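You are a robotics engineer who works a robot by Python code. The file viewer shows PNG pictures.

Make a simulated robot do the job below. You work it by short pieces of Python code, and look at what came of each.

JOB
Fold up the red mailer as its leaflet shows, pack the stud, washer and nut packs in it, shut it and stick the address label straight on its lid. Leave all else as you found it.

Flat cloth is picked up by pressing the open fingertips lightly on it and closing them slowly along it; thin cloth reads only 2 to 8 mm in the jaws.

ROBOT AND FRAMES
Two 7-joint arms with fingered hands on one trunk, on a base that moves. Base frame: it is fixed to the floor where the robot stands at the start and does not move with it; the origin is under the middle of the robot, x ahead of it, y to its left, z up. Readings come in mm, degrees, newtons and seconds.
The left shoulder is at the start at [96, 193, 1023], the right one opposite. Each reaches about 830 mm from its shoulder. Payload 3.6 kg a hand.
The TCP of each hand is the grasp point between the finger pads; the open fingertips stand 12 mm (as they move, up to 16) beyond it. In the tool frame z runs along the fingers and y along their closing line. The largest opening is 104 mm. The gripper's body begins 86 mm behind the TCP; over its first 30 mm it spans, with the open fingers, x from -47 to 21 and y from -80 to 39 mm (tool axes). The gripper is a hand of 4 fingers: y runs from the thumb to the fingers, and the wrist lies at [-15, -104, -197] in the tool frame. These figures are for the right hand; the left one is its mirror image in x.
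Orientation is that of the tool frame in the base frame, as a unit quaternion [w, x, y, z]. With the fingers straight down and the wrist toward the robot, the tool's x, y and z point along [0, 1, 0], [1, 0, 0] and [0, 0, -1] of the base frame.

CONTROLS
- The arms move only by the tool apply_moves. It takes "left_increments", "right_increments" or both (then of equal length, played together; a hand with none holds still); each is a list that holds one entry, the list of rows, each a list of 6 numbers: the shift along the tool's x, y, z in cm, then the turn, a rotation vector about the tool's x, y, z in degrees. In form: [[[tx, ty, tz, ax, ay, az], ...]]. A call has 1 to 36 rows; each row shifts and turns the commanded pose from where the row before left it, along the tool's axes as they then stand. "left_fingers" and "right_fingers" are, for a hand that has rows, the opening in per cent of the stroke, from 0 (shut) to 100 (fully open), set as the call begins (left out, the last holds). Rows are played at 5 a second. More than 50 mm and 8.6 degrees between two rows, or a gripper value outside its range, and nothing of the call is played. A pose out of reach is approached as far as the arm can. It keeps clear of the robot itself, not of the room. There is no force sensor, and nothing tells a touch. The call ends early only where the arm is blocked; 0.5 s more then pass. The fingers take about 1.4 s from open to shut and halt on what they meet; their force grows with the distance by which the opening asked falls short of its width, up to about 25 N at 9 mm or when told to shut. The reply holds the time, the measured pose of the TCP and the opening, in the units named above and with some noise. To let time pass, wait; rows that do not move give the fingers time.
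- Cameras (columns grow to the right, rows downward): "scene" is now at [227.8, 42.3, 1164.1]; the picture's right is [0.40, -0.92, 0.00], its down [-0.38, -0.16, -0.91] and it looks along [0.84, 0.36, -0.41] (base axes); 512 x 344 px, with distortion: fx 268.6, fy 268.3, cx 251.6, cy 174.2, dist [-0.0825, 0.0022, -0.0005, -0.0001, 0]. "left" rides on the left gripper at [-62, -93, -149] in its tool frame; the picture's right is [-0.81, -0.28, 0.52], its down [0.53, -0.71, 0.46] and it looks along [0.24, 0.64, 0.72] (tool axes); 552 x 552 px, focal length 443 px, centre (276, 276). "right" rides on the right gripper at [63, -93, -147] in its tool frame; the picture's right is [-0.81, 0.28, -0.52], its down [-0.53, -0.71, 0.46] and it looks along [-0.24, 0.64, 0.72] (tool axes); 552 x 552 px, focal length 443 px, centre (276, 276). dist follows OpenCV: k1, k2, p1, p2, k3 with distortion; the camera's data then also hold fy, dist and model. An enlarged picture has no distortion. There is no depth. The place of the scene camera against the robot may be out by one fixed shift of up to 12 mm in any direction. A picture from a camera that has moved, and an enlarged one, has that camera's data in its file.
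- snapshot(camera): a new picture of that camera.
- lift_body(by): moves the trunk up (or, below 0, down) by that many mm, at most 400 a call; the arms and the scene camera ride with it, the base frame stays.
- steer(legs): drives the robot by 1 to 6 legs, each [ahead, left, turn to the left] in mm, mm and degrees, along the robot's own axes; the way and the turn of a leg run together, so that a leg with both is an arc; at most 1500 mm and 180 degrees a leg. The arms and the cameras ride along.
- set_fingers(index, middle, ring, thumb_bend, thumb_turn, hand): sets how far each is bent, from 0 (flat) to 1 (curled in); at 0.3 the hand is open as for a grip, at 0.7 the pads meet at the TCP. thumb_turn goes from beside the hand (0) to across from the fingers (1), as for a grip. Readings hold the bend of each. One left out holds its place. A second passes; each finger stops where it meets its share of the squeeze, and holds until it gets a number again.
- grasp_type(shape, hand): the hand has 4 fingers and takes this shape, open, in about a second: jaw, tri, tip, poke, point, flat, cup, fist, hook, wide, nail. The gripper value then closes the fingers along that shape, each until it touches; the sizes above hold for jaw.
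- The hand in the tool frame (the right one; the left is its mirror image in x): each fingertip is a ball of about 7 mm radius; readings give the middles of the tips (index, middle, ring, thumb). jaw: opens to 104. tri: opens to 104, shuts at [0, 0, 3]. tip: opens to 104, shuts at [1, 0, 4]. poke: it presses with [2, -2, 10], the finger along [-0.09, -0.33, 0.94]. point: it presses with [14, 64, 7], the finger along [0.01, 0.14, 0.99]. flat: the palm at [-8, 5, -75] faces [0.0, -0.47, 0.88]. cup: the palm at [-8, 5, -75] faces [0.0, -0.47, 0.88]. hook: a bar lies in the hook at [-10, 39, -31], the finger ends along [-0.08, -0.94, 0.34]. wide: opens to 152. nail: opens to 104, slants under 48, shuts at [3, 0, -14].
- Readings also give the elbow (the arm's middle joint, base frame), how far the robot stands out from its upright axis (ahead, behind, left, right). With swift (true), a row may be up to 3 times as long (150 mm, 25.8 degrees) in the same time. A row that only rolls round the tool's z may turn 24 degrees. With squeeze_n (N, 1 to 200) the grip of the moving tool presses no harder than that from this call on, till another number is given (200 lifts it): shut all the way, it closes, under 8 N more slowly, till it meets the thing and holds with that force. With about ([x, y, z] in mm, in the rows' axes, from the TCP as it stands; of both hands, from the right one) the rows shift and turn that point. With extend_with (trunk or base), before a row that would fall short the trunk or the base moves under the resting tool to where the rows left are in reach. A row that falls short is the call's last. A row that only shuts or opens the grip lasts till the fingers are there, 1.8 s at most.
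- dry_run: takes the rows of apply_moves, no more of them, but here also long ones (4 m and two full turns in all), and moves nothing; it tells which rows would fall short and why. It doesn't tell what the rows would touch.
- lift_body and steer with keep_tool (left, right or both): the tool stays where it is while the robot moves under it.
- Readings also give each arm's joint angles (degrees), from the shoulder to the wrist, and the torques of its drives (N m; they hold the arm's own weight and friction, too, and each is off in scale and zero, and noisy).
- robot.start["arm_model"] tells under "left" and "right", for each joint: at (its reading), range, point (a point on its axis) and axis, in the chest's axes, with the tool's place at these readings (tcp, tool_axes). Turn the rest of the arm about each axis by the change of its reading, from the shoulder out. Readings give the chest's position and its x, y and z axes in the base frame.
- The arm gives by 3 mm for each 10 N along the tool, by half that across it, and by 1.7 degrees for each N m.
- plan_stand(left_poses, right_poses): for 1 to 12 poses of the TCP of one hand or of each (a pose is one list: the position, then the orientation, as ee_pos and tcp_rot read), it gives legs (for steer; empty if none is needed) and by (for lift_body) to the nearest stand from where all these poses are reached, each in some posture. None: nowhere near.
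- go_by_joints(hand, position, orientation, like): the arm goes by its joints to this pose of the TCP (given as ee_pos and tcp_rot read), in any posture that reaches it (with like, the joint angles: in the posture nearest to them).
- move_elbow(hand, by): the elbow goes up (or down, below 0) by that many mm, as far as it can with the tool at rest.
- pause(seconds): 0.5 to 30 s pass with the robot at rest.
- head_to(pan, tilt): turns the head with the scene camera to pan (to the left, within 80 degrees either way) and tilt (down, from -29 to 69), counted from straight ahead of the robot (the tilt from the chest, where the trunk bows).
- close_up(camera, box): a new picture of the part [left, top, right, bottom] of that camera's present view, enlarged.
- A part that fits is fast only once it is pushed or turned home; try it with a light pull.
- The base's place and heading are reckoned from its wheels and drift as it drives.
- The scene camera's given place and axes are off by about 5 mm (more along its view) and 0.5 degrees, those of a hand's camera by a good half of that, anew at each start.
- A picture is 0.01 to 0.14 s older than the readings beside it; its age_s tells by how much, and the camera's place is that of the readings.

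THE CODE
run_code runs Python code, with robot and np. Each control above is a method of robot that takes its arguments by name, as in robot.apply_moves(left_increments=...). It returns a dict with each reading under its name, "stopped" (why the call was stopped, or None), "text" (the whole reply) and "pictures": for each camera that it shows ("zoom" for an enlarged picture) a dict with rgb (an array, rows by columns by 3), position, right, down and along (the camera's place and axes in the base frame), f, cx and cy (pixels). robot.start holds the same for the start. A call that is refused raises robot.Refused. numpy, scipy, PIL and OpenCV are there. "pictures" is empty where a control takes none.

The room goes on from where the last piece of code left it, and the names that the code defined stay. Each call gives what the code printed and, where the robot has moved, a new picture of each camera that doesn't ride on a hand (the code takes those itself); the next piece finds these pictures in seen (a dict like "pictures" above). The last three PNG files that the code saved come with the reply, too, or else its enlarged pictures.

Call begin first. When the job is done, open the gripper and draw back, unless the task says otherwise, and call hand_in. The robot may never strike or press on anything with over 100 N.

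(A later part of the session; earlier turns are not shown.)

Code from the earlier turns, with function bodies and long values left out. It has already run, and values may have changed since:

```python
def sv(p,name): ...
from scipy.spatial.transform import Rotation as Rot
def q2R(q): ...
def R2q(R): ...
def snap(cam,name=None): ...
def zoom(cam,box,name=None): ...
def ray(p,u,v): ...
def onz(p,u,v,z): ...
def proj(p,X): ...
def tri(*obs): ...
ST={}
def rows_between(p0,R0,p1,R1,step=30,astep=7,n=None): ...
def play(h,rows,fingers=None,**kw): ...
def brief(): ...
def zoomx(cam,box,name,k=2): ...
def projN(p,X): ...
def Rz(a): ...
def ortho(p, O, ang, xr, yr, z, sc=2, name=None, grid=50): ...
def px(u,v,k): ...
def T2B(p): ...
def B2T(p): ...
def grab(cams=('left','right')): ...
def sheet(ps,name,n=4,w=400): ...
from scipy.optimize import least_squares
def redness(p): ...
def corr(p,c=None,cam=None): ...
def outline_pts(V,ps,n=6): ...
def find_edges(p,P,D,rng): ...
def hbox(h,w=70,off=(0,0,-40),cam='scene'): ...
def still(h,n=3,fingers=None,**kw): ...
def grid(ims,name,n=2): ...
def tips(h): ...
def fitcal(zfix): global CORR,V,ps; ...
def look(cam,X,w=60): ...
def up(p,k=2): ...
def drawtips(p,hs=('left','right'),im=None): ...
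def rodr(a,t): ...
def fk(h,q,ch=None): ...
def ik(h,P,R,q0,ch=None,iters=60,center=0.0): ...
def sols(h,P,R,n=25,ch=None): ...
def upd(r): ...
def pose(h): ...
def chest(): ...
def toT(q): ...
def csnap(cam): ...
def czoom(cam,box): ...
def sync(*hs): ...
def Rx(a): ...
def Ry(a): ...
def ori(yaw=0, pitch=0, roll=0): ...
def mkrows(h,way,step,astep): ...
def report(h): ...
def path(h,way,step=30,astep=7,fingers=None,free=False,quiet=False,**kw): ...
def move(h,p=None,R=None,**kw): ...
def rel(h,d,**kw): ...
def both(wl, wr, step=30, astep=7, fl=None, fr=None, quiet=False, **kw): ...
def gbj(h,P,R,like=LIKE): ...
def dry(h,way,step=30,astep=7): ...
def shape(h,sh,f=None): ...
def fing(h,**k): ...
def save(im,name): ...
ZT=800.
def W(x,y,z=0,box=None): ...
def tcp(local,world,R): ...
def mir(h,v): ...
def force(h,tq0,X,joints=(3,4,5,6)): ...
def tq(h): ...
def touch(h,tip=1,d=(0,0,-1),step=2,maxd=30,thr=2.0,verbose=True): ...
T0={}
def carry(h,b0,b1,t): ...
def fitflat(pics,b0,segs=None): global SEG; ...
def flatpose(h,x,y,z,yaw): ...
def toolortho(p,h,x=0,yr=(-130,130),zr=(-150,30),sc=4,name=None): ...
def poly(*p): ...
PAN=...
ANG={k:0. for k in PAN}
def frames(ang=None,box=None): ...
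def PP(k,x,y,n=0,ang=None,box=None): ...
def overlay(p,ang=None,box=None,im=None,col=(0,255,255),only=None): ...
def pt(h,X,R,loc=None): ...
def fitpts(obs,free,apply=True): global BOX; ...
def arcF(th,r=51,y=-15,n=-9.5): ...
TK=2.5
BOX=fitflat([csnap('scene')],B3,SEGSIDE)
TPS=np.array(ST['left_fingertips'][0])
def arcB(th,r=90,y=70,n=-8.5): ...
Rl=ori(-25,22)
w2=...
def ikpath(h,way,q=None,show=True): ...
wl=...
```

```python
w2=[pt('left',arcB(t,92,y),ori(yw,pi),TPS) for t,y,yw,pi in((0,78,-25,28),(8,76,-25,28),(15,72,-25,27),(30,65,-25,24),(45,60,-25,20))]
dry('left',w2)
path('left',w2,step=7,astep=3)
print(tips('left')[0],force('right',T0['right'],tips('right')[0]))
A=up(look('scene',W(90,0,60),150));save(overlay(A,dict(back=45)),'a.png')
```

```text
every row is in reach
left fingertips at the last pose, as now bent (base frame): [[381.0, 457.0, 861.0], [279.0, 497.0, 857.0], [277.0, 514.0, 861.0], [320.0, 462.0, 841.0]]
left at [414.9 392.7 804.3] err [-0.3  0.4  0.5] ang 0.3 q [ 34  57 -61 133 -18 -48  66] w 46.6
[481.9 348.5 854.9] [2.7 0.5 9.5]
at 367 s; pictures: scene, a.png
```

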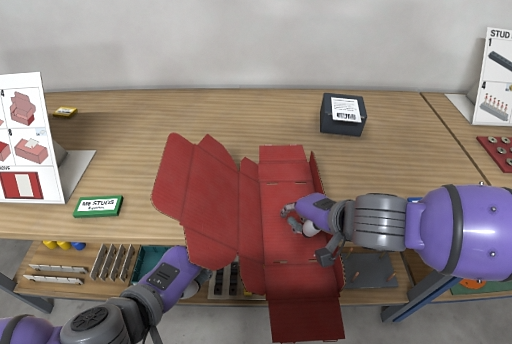

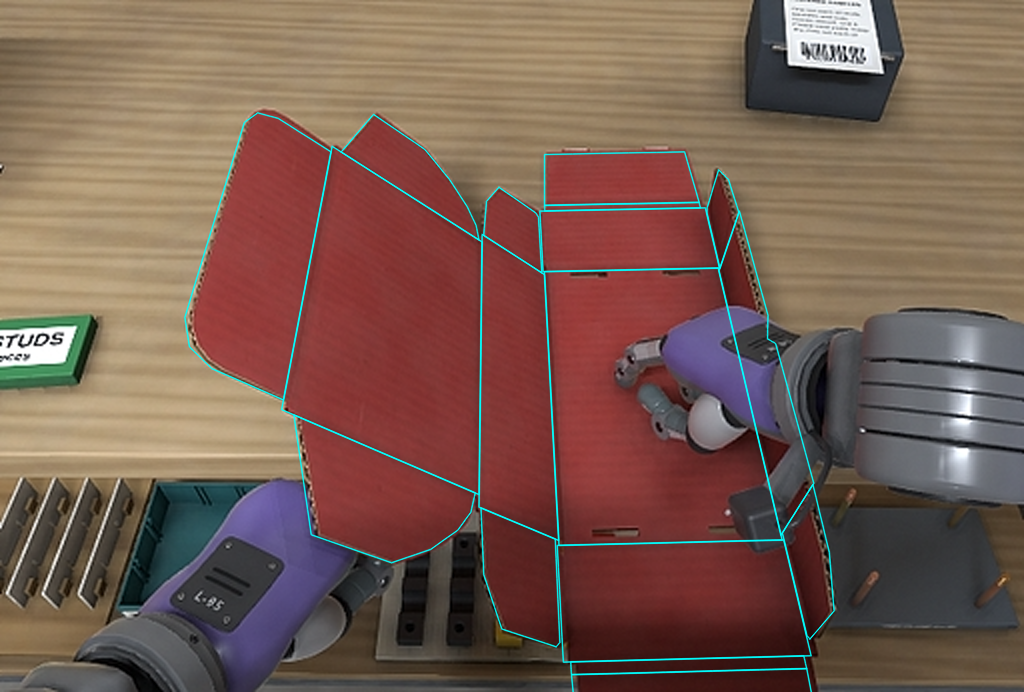

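```python
w2=[pt('left',arcB(t,r,y),ori(yw,pi),TPS) for t,r,y,yw,pi in((55,88,55,-25,17),(65,84,50,-25,14),(75,80,45,-25,11),(85,76,42,-25,8),(95,72,40,-25,4),(102,70,40,-25,2))]
dry('left',w2)
path('left',w2,step=6,astep=3)
print(tips('left')[0],force('right',T0['right'],tips('right')[0]))
A=up(look('scene',W(30,0,90),150));save(overlay(A,dict(back=102)),'a.png')
```

```text
every row is in reach
left fingertips at the last pose, as now bent (base frame): [[421.0, 391.0, 871.0], [323.0, 427.0, 902.0], [322.0, 444.0, 906.0], [356.0, 394.0, 872.0]]
left at [423.9 321.7 843.8] err [-0.5  0.7  0.9] ang 0.5 q [ 55  37 -63 134  14 -82  50] w 55.4
[508.4 267.1 878.7] [ 1.5 -0.2 10.4]
at 371 s; pictures: scene, a.png
```

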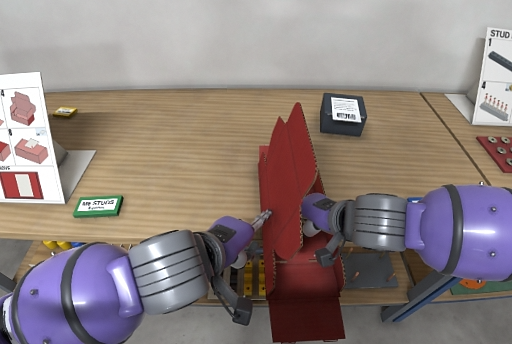

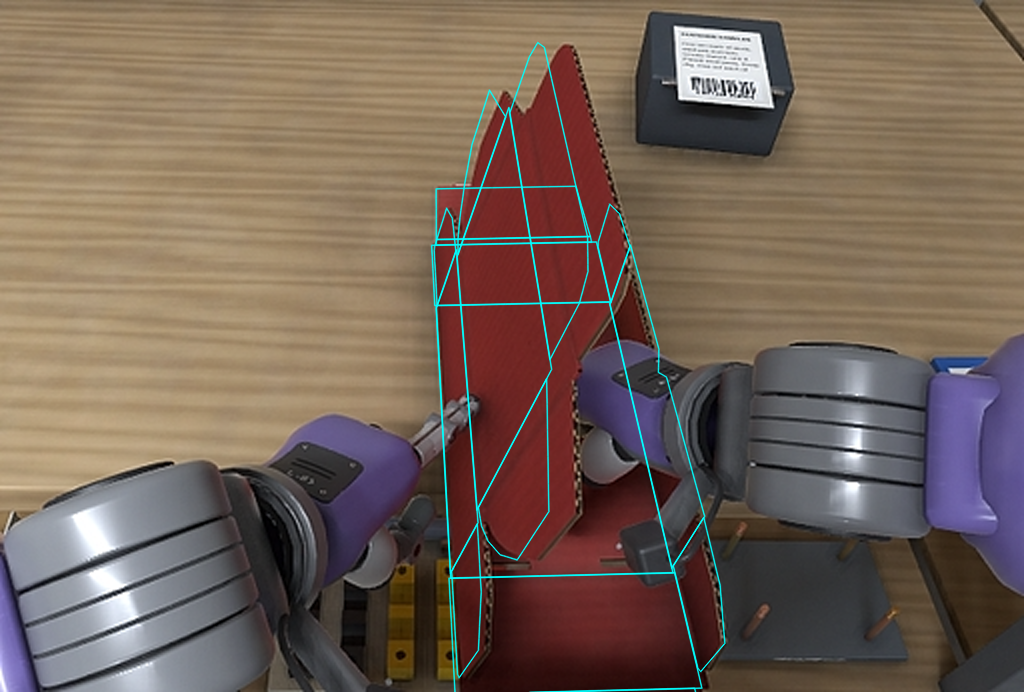

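```python
w2=[pt('left',arcB(t,r,y),ori(yw,pi),TPS) for t,r,y,yw,pi in((90,74,42,-25,6),(75,78,45,-25,11),(60,80,50,-25,14),(45,80,55,-25,14))]
path('left',w2,step=7,astep=3)
A=up(look('scene',W(60,0,90),150));save(overlay(A,dict(back=60)),'a.png')
```

```text
left at [414.  385.9 804.1] err [-1.4 -0.2 -0. ] ang 0.2 q [ 40  55 -62 134  -6 -55  58] w 51.4
at 375 s; pictures: scene, a.png
```

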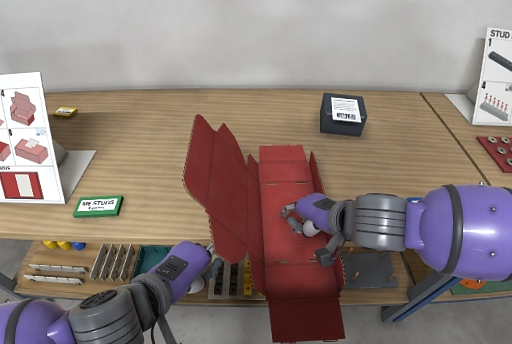

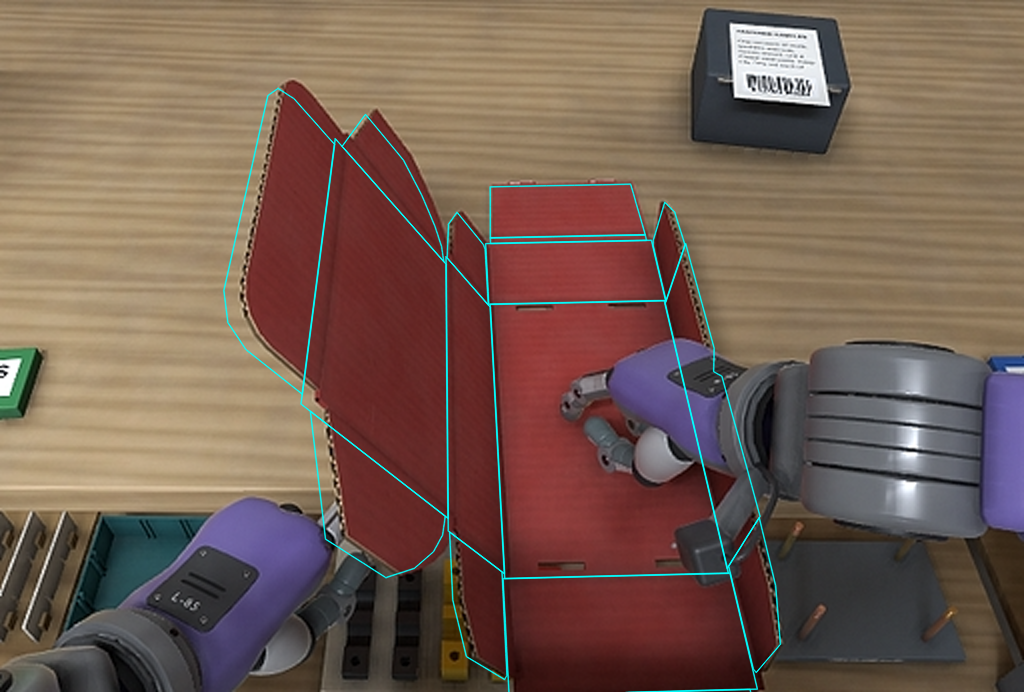

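```python
ANG['back']=62
rel('right',[65,0,0],step=4)
SEGR=[(6,7),(7,8),(8,9)]
A=up(look('scene',[600,210,830],110));b=dict(c=BOX['c']+[55,0],a=BOX['a']);save(overlay(A,box=b),'a.png')
```

```text
right at [564.2 188.7 805.3] err [0.2 2.7 5.9] ang 2.0 q [ 91  46 -94 104  36 -45  54] w 95.7
at 379 s; pictures: scene, a.png
```

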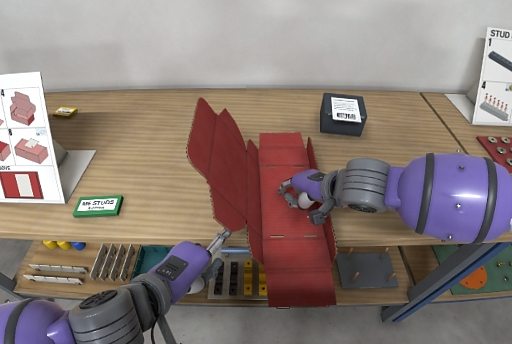

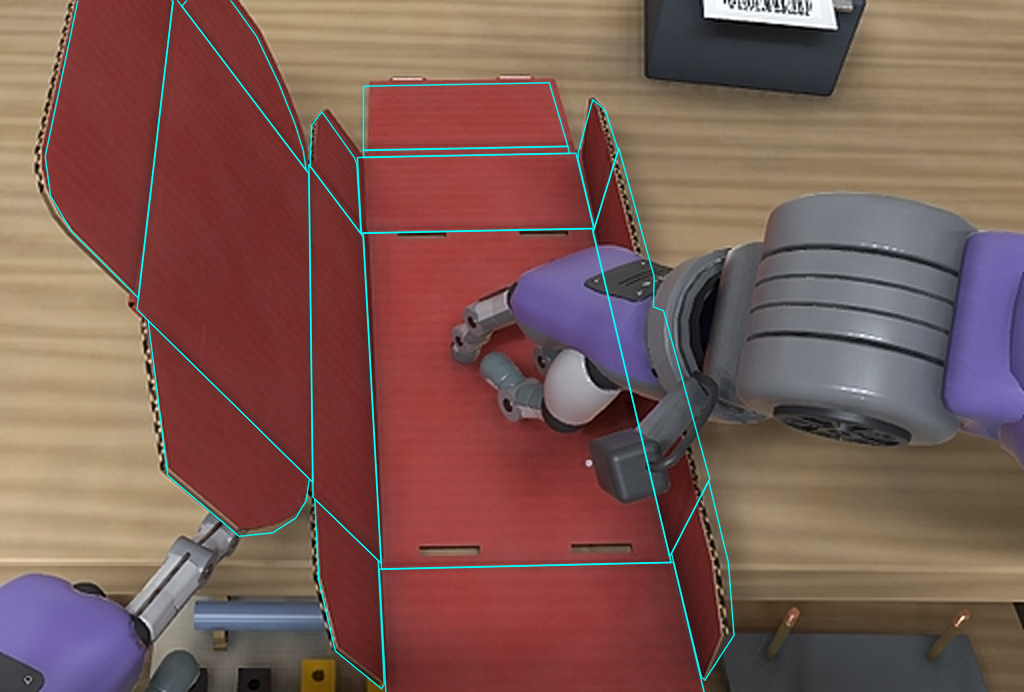

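```python
BOX=b
SL=lambda sx,sy:('base',35*sx,101.7*sy)
fitpts([(A,*SL(1,1),450,551),(A,*SL(-1,1),602,549),(A,*SL(1,-1),423,236),(A,*SL(-1,-1),544,234)],['box'])
rel('right',[0,0,20],step=8);rel('right',[0,-10,100],step=20)
move('right',[570,30,900],ori(66,10),free=True)
shape('right','flat');still('right',3);print(ST['right_fingertips'])
A=up(look('scene',[600,210,860],130));save(overlay(A),'a.png')
```

```text
{} [602.9 208.2] 90.4 res [0.6 0.7 0.6 1.1]
right at [563.1 185.1 818.4] err [-0.9 -0.9 -1. ] ang 0.1 q [ 93  46 -94 106  39 -48  53] w 95.7
right at [564.1 177.8 920.8] err [0.1 1.8 1.4] ang 0.1 q [104  51 -90 114  53 -57  48] w 95.7
right at [570.   30.9 900.5] err [-0.   0.9  0.5] ang 0.3 q [ 93  65 -81  85 125 -51 -66] w 95.7
[[11.2, 96.3, -25.5], [-11.8, 105.7, -18.7], [-33.0, 97.5, -23.4], [41.4, 55.9, -47.0]]
at 385 s; pictures: scene, a.png
```

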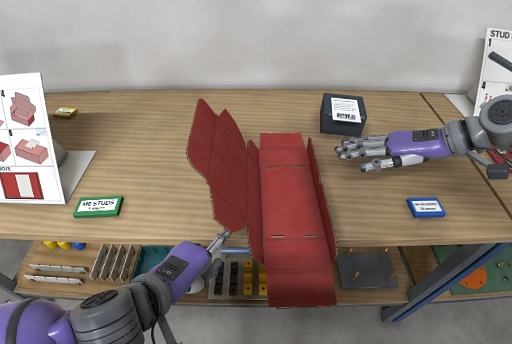

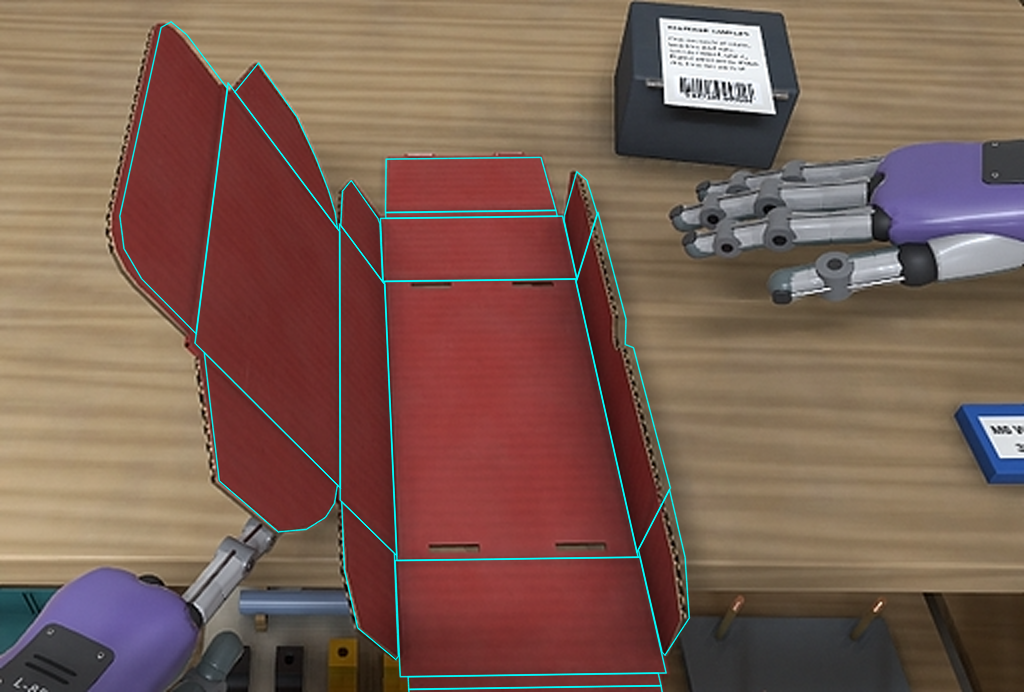

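```python
ANG['front']=88.5;ANG['back']=61
MR=np.array([-11.8,105.7,-18.7]);Rr=ori(67,10)
path('right',[pt('right',W(-100,24,30),Rr,MR),pt('right',W(-90,24,12),Rr,MR),pt('right',W(-76,24,12),Rr,MR)],step=10,free=True)
print(tips('right'))
w2=[pt('left',arcB(t,r,y),ori(yw,pi),TPS) for t,r,y,yw,pi in((45,70,45,-27,12),(58,60,40,-30,10),(70,58,36,-30,8),(82,58,36,-30,6),(94,58,36,-30,3),(104,58,36,-30,0),(112,58,36,-30,0))]
dry('left',w2)
path('left',w2,step=6,astep=3)
A=up(look('scene',W(0,0,90),130));save(overlay(A,dict(back=112)),'a.png')
```

```text
right at [528.8  42.8 773.3] err [-0.4 -1.  -1.9] ang 0.3 q [ 79  61 -83  82 130 -38 -82] w 95.7
[[553.8 130.4 815. ]
 [579.  131.1 809.8]
 [595.1 114.7 812.9]
 [509.7 103.2 829.7]]
every row is in reach
left fingertips at the last pose, as now bent (base frame): [[483.0, 394.0, 859.0], [389.0, 442.0, 892.0], [391.0, 458.0, 897.0], [419.0, 405.0, 861.0]]
left at [490.3 318.7 833.4] err [ 0.5 -0.4  0.5] ang 0.3 q [ 67  36 -66 119  28 -72  43] w 55.1
at 394 s; pictures: scene, a.png
```

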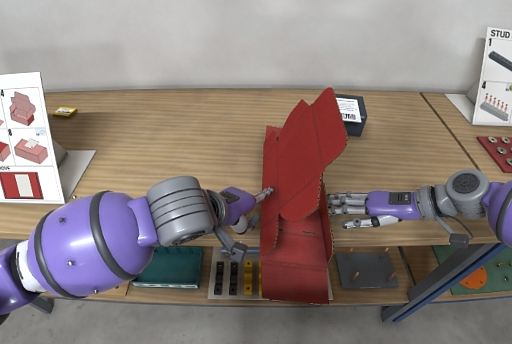

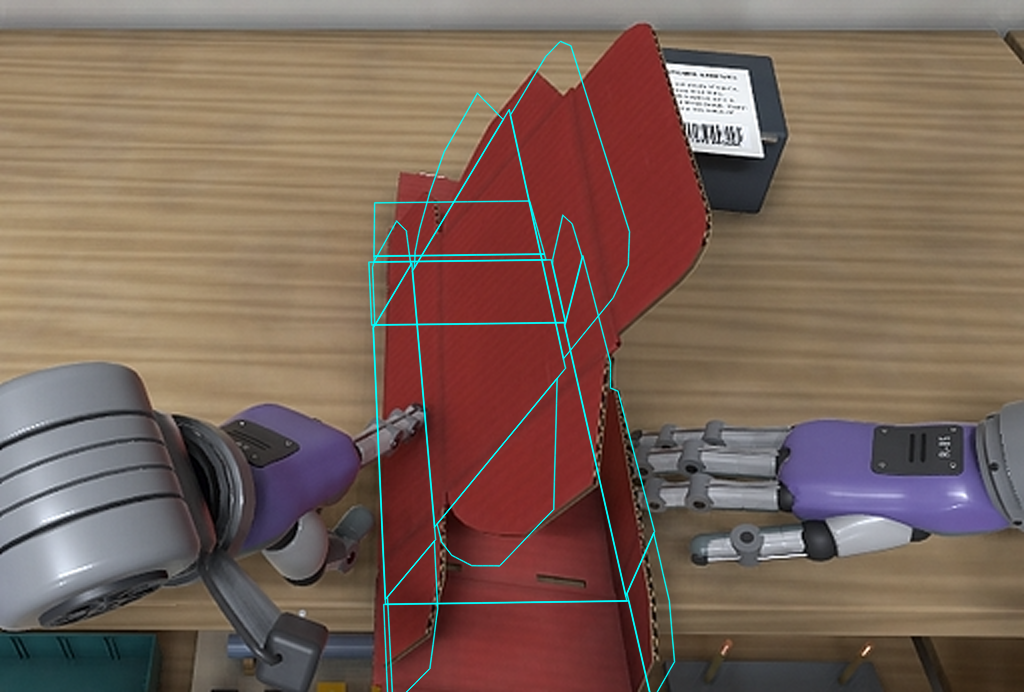

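```python
def frames(ang=None,box=None):
    ang={**ANG,**(ang or {})};b=box or BOX
    F={'base':(Rz(b['a'])@Rx(b.get('rx',0))@Ry(b.get('ry',0)),np.array([*b['c'],ZT+TK/2+b.get('dz',0)]))}
    for k,(par,pt_,ax,_) in PAN.items():
        if par is None: continue
        R,t=F[par];Ri=rodr(np.array([*ax,0.]),np.radians(ang[k]));p=np.array([*pt_,0.])
        F[k]=(R@Ri,R@(p-Ri@p)+t)
    return F
def fitpts(obs,free,apply=True):
    global BOX
    EX=('rx','ry','dz')
    def un(x):
        a={};b=dict(BOX);i=0
        for f in free:
            if f=='box': b.update(c=x[i:i+2].copy(),a=x[i+2]);i+=3
            elif f in EX: b[f]=x[i];i+=1
            else: a[f]=x[i];i+=1
        return a,b
    x0=np.concatenate([[*BOX['c'],BOX['a']] if f=='box' else [BOX.get(f,0)] if f in EX else [ANG[f]] for f in free]).astype(float)
    def res(x):
        a,b=un(x);return np.r_[np.concatenate([proj(p,PP(k,xx,yy,ang=a,box=b))-[u,v] for p,k,xx,yy,u,v in obs]),(x-x0)*0.02]
    o=least_squares(res,x0);a,b=un(o.x)
    print({k:round(float(v),1) for k,v in a.items()},{k:np.round(v,1).tolist() for k,v in b.items()},'res',np.linalg.norm(o.fun[:2*len(obs)].reshape(-1,2),axis=1))
    if apply: ANG.update(a);BOX=b
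    return a,b
ANG['back']=112
a_,b_=fitpts([(A,*SL(-1,1),561,580),(A,'iR',61,-243,400,173),(A,'lid',261,-97.5,568,90),(A,'lid',261,97.5,617,348),(A,'back',131,105,446,505),(A,'wR',234.5,-152.7,536,72),(A,'wL',234.5,152.7,596,482),(A,'eBL',114,167,432,632)],['box','rx','ry','dz','back','lid'],apply=False)
save(overlay(A,a_,b_),'a.png');save(overlay(up(csnap('left'),1.5),a_,b_),'b.png')
```

```text
{'back': 107.8, 'lid': 1.7} {'c': [612.4, 203.6], 'a': 87.1, 'rx': -0.5, 'ry': -10.5, 'dz': 5.7} res [0.7 0.5 2.6 2.1 1.6 2.9 2.8 1. ]
at 398 s; pictures: a.png, b.png
```

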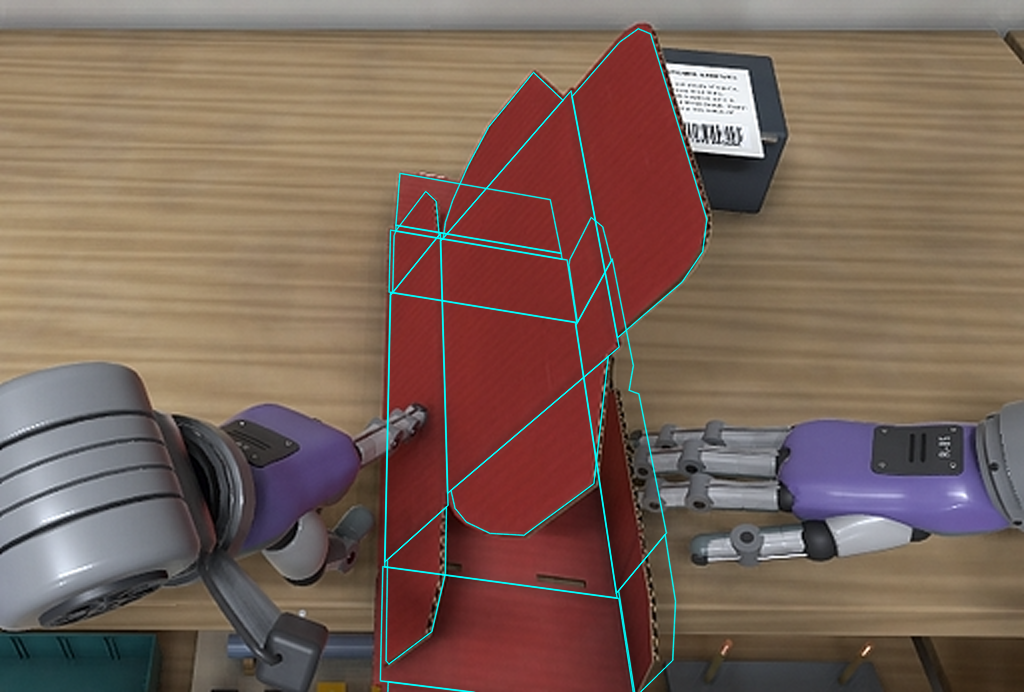

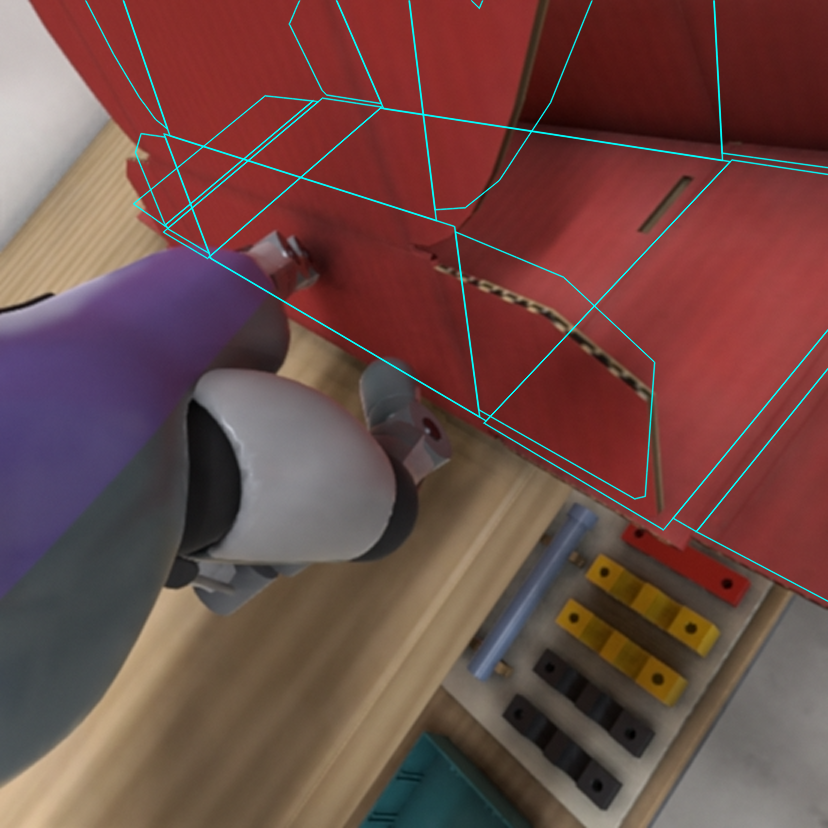

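```python
w2=[pt('left',arcB(t,r,y),ori(yw,pi),TPS) for t,r,y,yw,pi in((119,57,34,-30,0),(126,56,32,-30,0))]
path('left',w2,step=4,astep=3)
A=up(look('scene',W(0,0,70),130));save(overlay(A,dict(back=126)),'a.png');Lp=up(csnap('left'),1.5);save(overlay(Lp,dict(back=126)),'b.png')
Rp=up(csnap('right'),1.5);save(overlay(Rp,dict(back=126)),'c.png')
```

```text
left at [495.8 308.1 827.2] err [1.9 1.1 0.9] ang 0.9 q [ 67  34 -67 117  26 -72  44] w 53.1
at 400 s; pictures: scene, a.png, b.png, c.png
```

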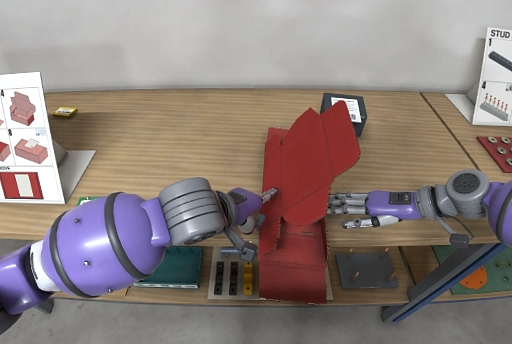

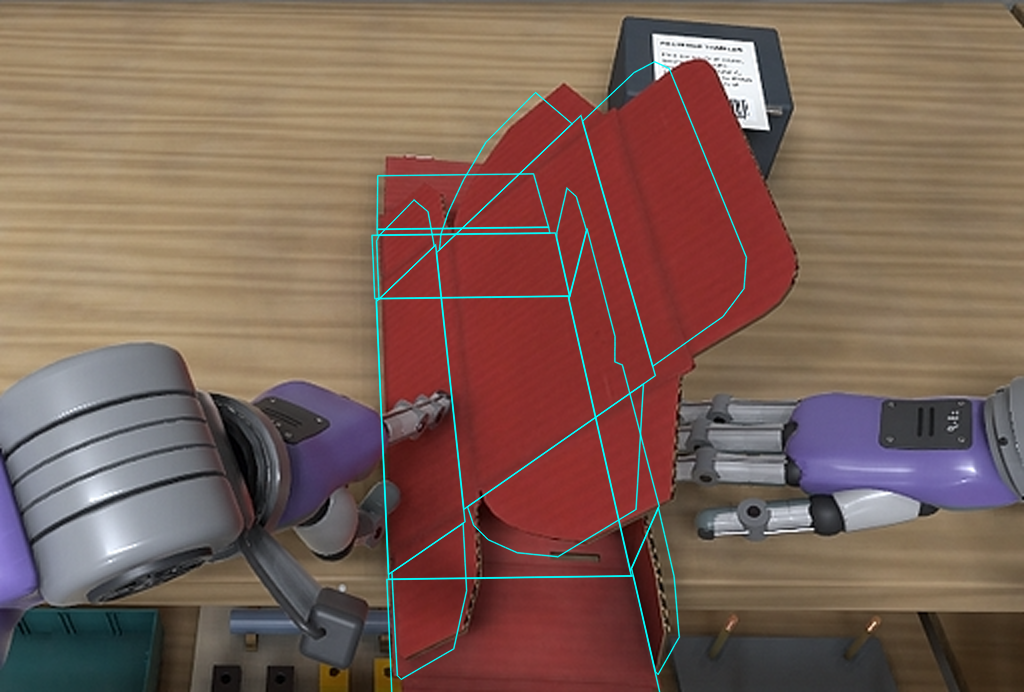

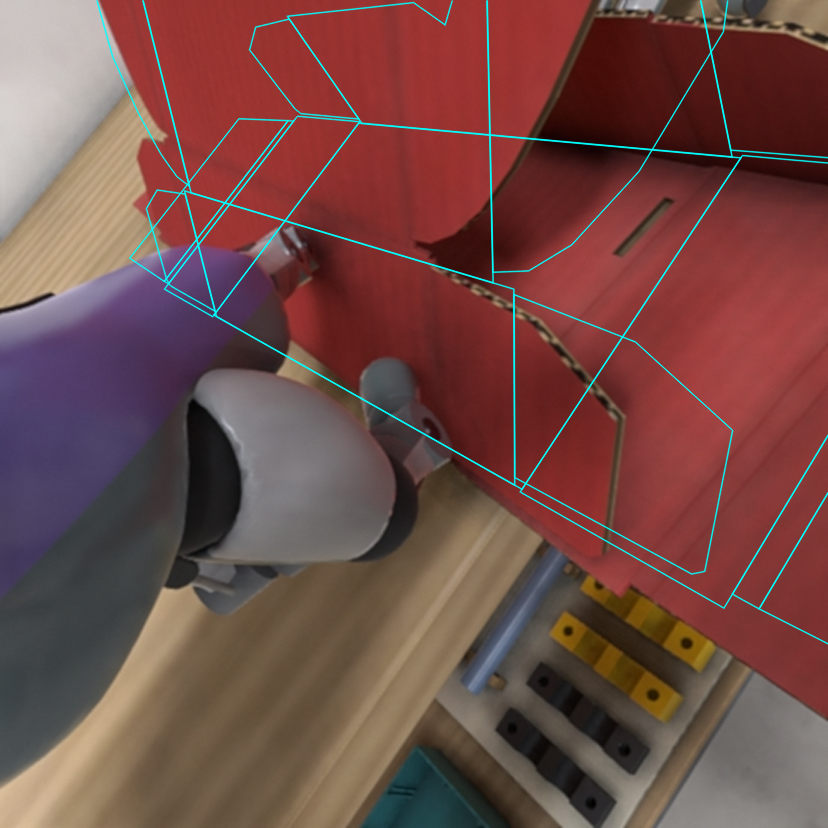

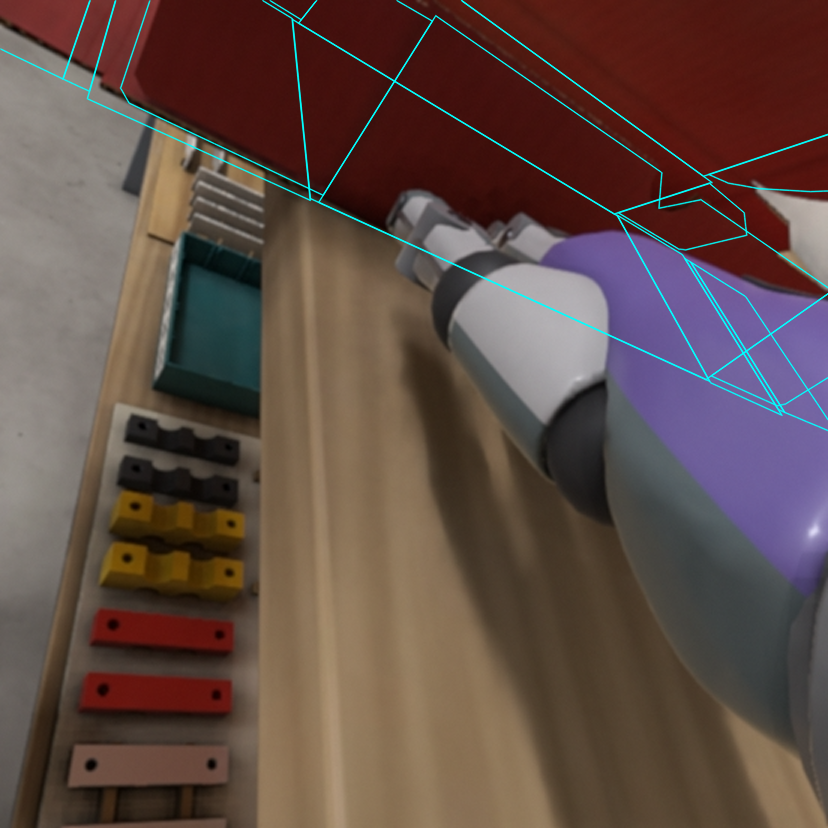

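```python
ANG['back']=126
ob=[(A,*SL(-1,1),575,556),(A,'iR',61,-243,387,158),(A,'lid',261,-97.5,620,110),(A,'lid',261,97.5,694,366),(A,'back',131,105,481,503),(A,'wR',234.5,-152.7,564,84),(A,'wL',234.5,152.7,672,500),(A,'eBL',114,167,467,630),
(Lp,*SL(-1,1),645,227),(Lp,'back',131,105,432,262),(Lp,'eBL',114,167,622,416),(Lp,'eBL',127,142,537,320),(Lp,'sL',67.5,173.5,622,596),(Lp,'front',-131,105,654,17)]
a_,b_=fitpts(ob,['box','rx','ry','dz','back','lid','front','eBL','sL'],apply=False)
save(overlay(Lp,a_,b_),'b.png')
print(tips('left')[0])
```

```text
{'back': 111.3, 'lid': 22.0, 'front': 101.1, 'eBL': -6.0, 'sL': -48.9} {'c': [616.4, 204.8], 'a': 89.4, 'rx': -0.6, 'ry': -8.2, 'dz': 0.9} res [ 8.4  6.6  7.   6.3 30.3  2.2 10.7 40.1  2.4 14.7 13.1 10.1  7.3  2.3]
[574.  245.5 855.5]
at 400 s; pictures: b.png
```

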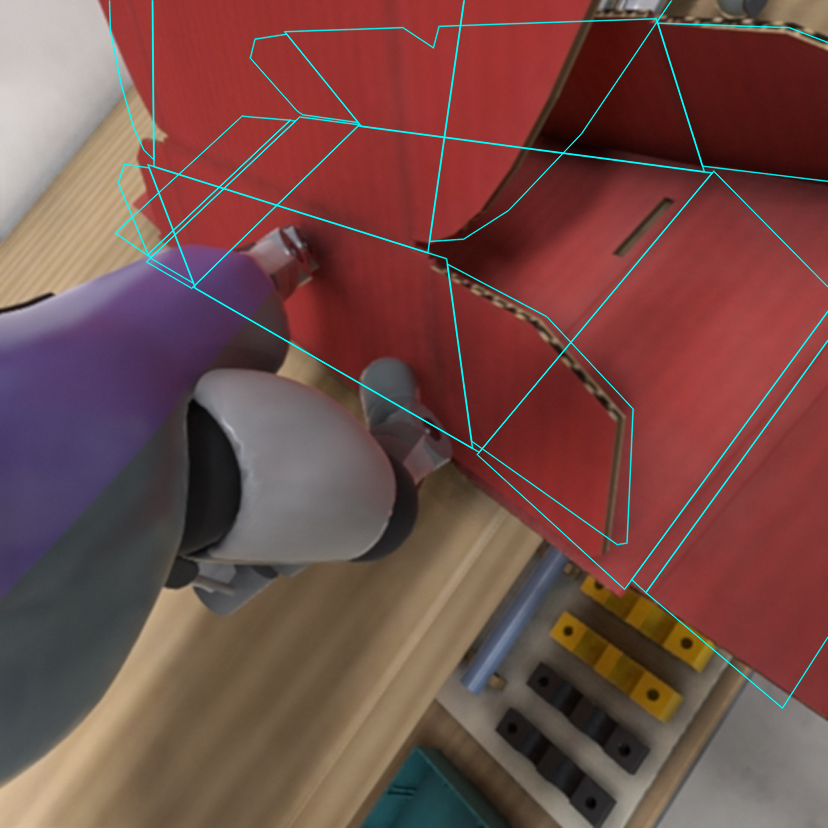

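```python
keep=dict(BOX);BOX=dict(c=np.array([612.,204]),a=88.,ry=-6.,dz=7.,rx=0.);ANG.update(back=124,lid=3,front=97)
a_,b_=fitpts(ob,['box','rx','ry','dz','back','lid','front','eBL'],apply=False)
a2,b2=fitpts(ob[:8],['box','rx','ry','dz','back','lid'],apply=False)
print(tri((A,481,503),(Lp,432,262)),tri((A,467,630),(Lp,622,416)),tri((A,575,556),(Lp,645,227)))
print(tips('left')[0],proj(Lp,tips('left')[0]),proj(A,tips('left')[0]))
save(overlay(Lp,a2,b2),'b.png');BOX=keep
```

```text
{'back': 118.7, 'lid': 13.3, 'front': 99.6, 'eBL': -2.1} {'c': [614.4, 208.8], 'a': 87.7, 'ry': -7.8, 'dz': 5.1, 'rx': 0.1} res [17.4  8.6  7.9  7.1 31.1  9.8 17.  40.4 11.  13.2 12.9 12.  16.9  5.2]
{'back': 127.0, 'lid': -0.7} {'c': [606.9, 204.6], 'a': 89.6, 'ry': -5.4, 'dz': 7.8, 'rx': -0.0} res [0.7 0.7 3.5 2.  1.1 2.5 1.8 1.1]
(array([505.5, 236.3, 868.2]), [9.5, 9.5]) (array([484.3, 231.5, 777. ]), [7.4, 7.4]) (array([515.5, 167.7, 792.1]), [2.2, 2.2])
[574.  245.5 855.5] [326.6 255.5] [436.5 402.6]
at 400 s; pictures: b.png
```

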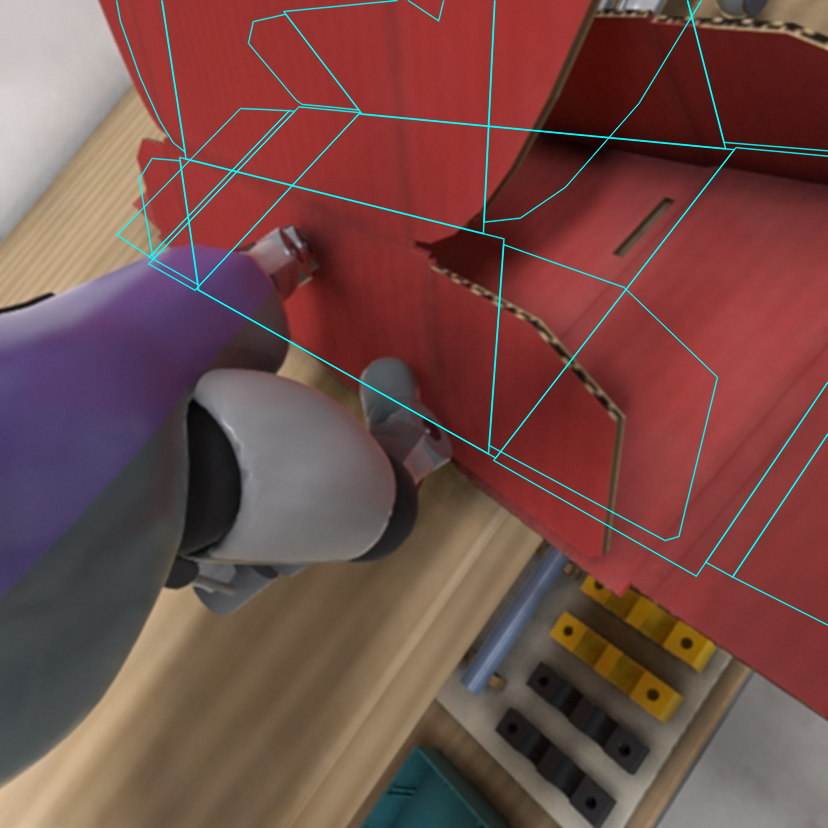

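```python
print([onz(Lp,*uv,800) for uv in((525,500),(400,672),(310,800))])
print(ST['left_fingertips'],pose('left'),Lp['position'],Lp['age_s'])
P,R=pose('left');print(R.T@(Lp['position']-P),R.T@Lp['along'])
upd(robot.pause(seconds=1))
Lp2=up(csnap('left'),1.5);A2=up(look('scene',W(0,0,70),130))
save(drawtips(Lp2,im=overlay(Lp2,a2,b2)),'b.png');save(drawtips(A2,im=overlay(A2,a2,b2)),'a.png')
```

```text
[array([492. , 276.3, 800. ]), array([495. , 340.2, 800. ]), array([496.2, 384.9, 800. ])]
[[-16.5, 98.9, -27.7], [9.2, -6.9, -58.2], [25.7, -10.2, -63.2], [-17.7, 31.1, -27.2]] (array([495.8, 308.1, 827.2]), array([[ 0.5,  0.9,  0. ],
       [ 0.9, -0.5, -0. ],
       [-0. ,  0. , -1. ]])) [384.4 297.3 978. ] 0.113
[ -64.1  -91.1 -151.2] [0.2 0.6 0.7]
at 402 s; pictures: scene, b.png, a.png
```

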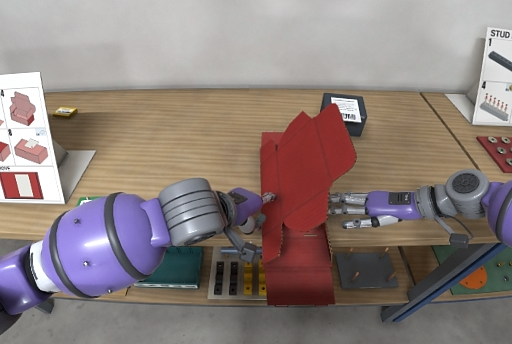

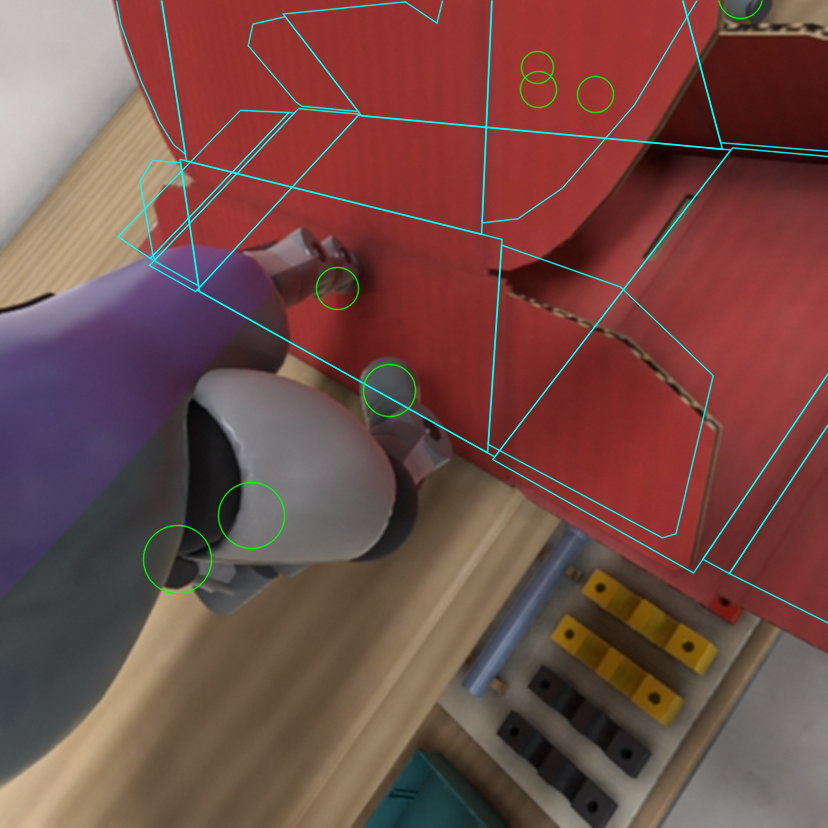

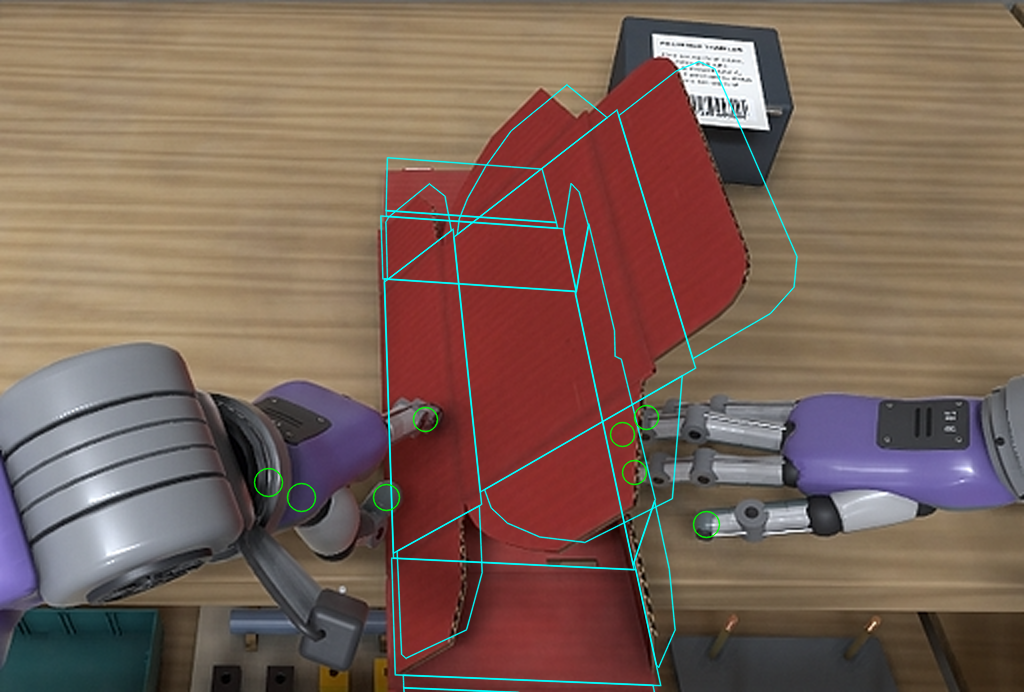

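```python
for i in range(5):
    print(ST['clock'],ST['left_fingertips'][0],ST['left_bend'],ST['right_fingertips'][:3],ST['right_bend'])
    upd(robot.pause(seconds=0.5))
Lp2=up(csnap('left'),1.5);A2=up(look('scene',W(0,0,70),130))
save(drawtips(Lp2,im=overlay(Lp2,dict(back=126,lid=0,front=90))),'b.png');save(drawtips(A2,im=overlay(A2,dict(back=126,lid=0,front=90))),'a.png')
```

```text
402.2 [-10.6, 91.9, -20.0] [0.04, 1.0, 1.0, 1.0, 0.87] [[11.2, 96.3, -25.5], [-10.0, 108.8, -27.5], [-33.0, 97.5, -23.4]] [0.0, 0.0, 0.0, 0.7, 0.0]
405.0 [-5.2, 92.9, -21.8] [0.03, 1.0, 1.0, 1.0, 0.87] [[11.2, 96.3, -25.5], [-12.0, 104.8, -18.0], [-33.0, 97.5, -23.4]] [0.0, 0.01, 0.0, 0.7, 0.0]
405.5 [-10.5, 98.3, -26.2] [0.0, 1.0, 1.0, 1.0, 0.87] [[11.2, 96.3, -25.5], [-10.2, 106.4, -20.8], [-33.0, 97.5, -23.4]] [0.0, 0.0, 0.0, 0.7, 0.0]
406.0 [-16.1, 92.3, -20.4] [0.04, 1.0, 1.0, 1.0, 0.87] [[11.2, 96.3, -25.5], [-10.2, 106.4, -20.8], [-33.0, 97.5, -23.4]] [0.0, 0.0, 0.0, 0.7, 0.0]
406.6 [-3.6, 101.1, -32.1] [0.0, 1.0, 1.0, 1.0, 0.87] [[11.2, 96.3, -25.5], [-10.6, 107.1, -19.4], [-33.0, 97.5, -23.4]] [0.0, 0.0, 0.0, 0.7, 0.0]
at 407 s; pictures: scene, b.png, a.png
```

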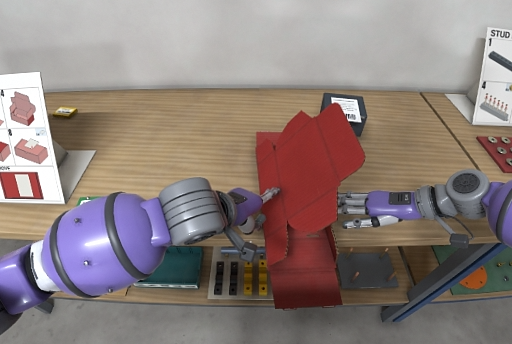

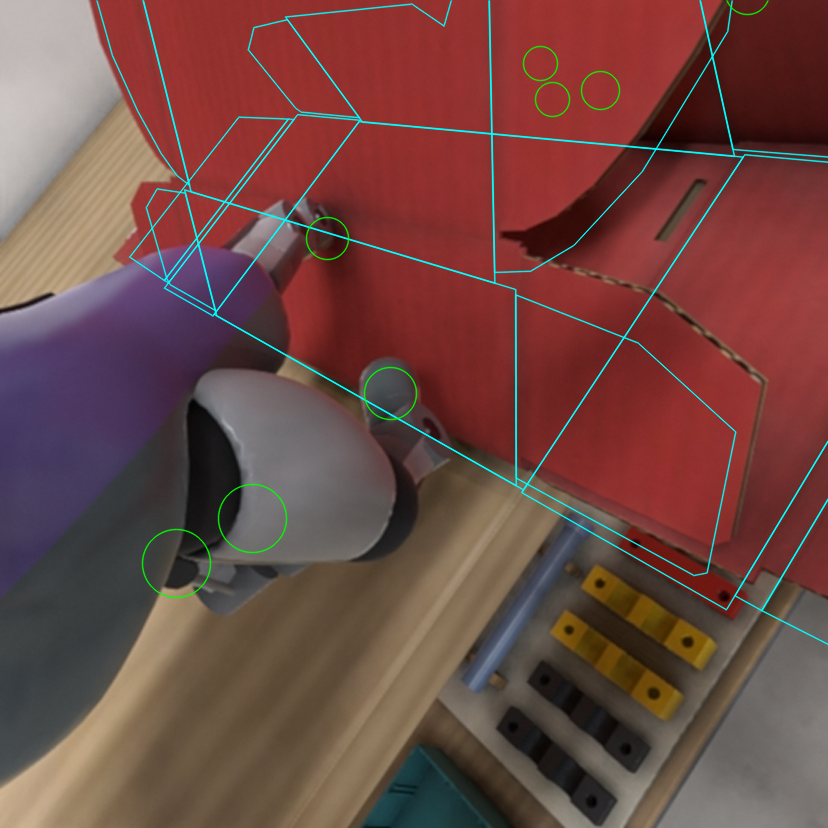

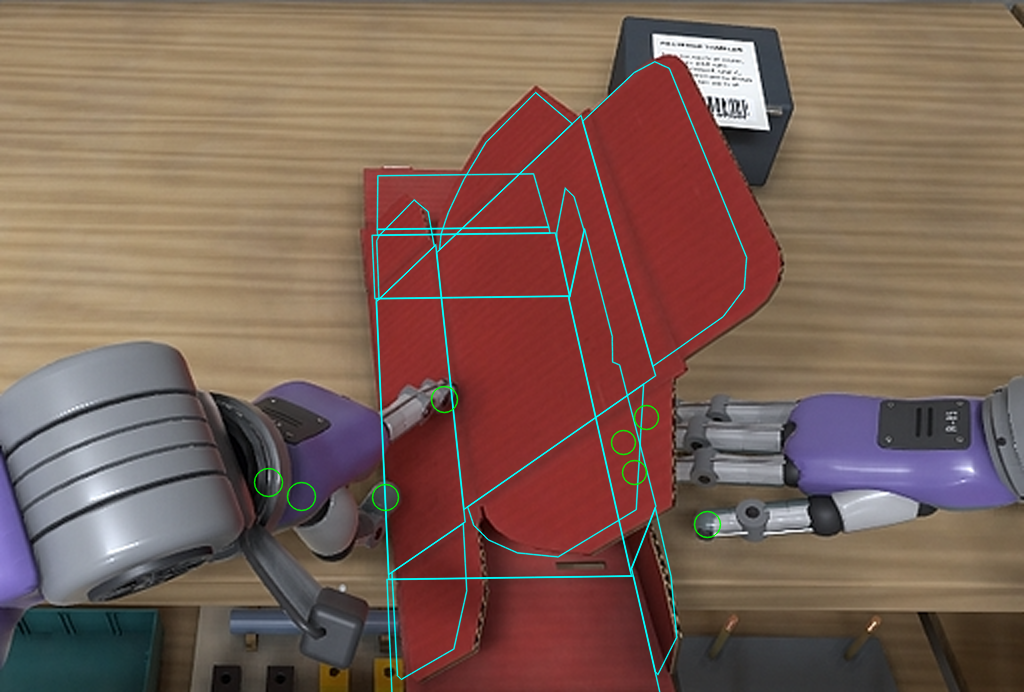

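```python
w2=[pt('left',arcB(t,r,y),ori(yw,pi),TPS) for t,r,y,yw,pi in((112,58,36,-30,0),(100,58,36,-30,3),(85,58,36,-30,6),(65,62,40,-30,8),(50,70,45,-30,10))]
path('left',w2,step=7,astep=3)
rel('right',[-5,-20,5],step=8)
upd(robot.pause(seconds=1));print(ST['left_fingertips'][0],ST['right_fingertips'][:3])
ANG.update(back=85,lid=0,front=88.5)
A=up(look('scene',W(0,0,70),130));save(overlay(A),'a.png')
```

```text
left at [483.7 381.7 808.3] err [-1.8  0.2  0.4] ang 0.2 q [ 56  51 -64 123  17 -51  45] w 50.1
right at [524.8  23.6 781.1] err [0.9 0.2 1.6] ang 0.2 q [ 78  64 -81  81 132 -41 -84] w 95.7
[-12.0, 96.0, -24.7] [[10.7, 96.5, -25.5], [-11.1, 106.1, -19.2], [-33.0, 97.5, -23.4]]
at 413 s; pictures: scene, a.png
```

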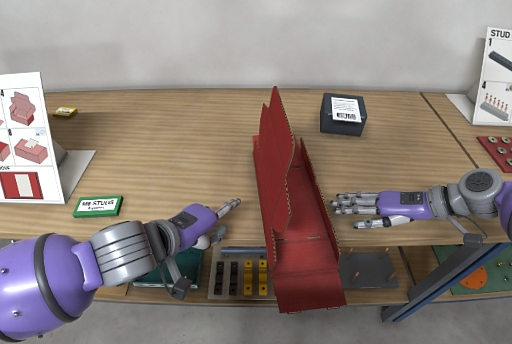

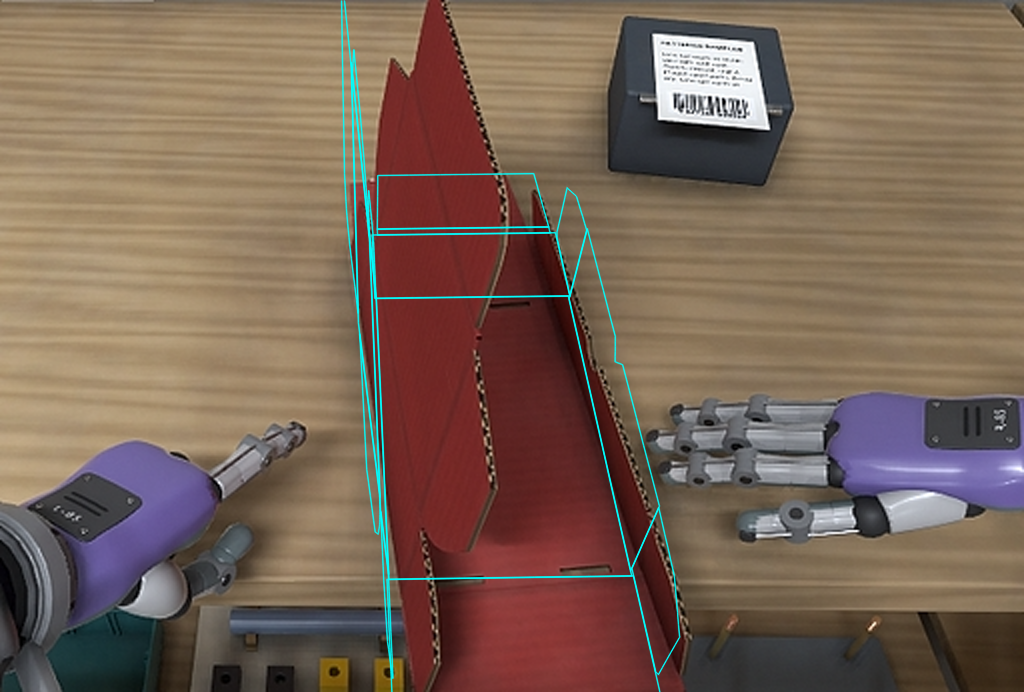

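```python
ANG['back']=96
fitpts([(A,*SL(-1,1),586,570),(A,*SL(-1,-1),509,305),(A,'lid',261,97.5,481,338),(A,'wL',234.5,152.7,494,487),(A,'wR',234.5,-152.7,393,60),(A,'back',131,105,424,530),(A,'eBL',114,167,437,665),(A,'front',-131,11,598,369),(A,'eFR',-114,-167,535,191)],['box','back','lid','front'])
save(overlay(A),'a.png');Lp=up(csnap('left'),1.5);save(overlay(Lp),'b.png')
```

```text
{'back': 97.1, 'lid': 1.1, 'front': 99.7} {'c': [596.5, 209.3], 'a': 95.2} res [1.  2.2 1.6 2.5 0.5 1.9 2.5 1.9 3.2]
at 413 s; pictures: a.png, b.png
```

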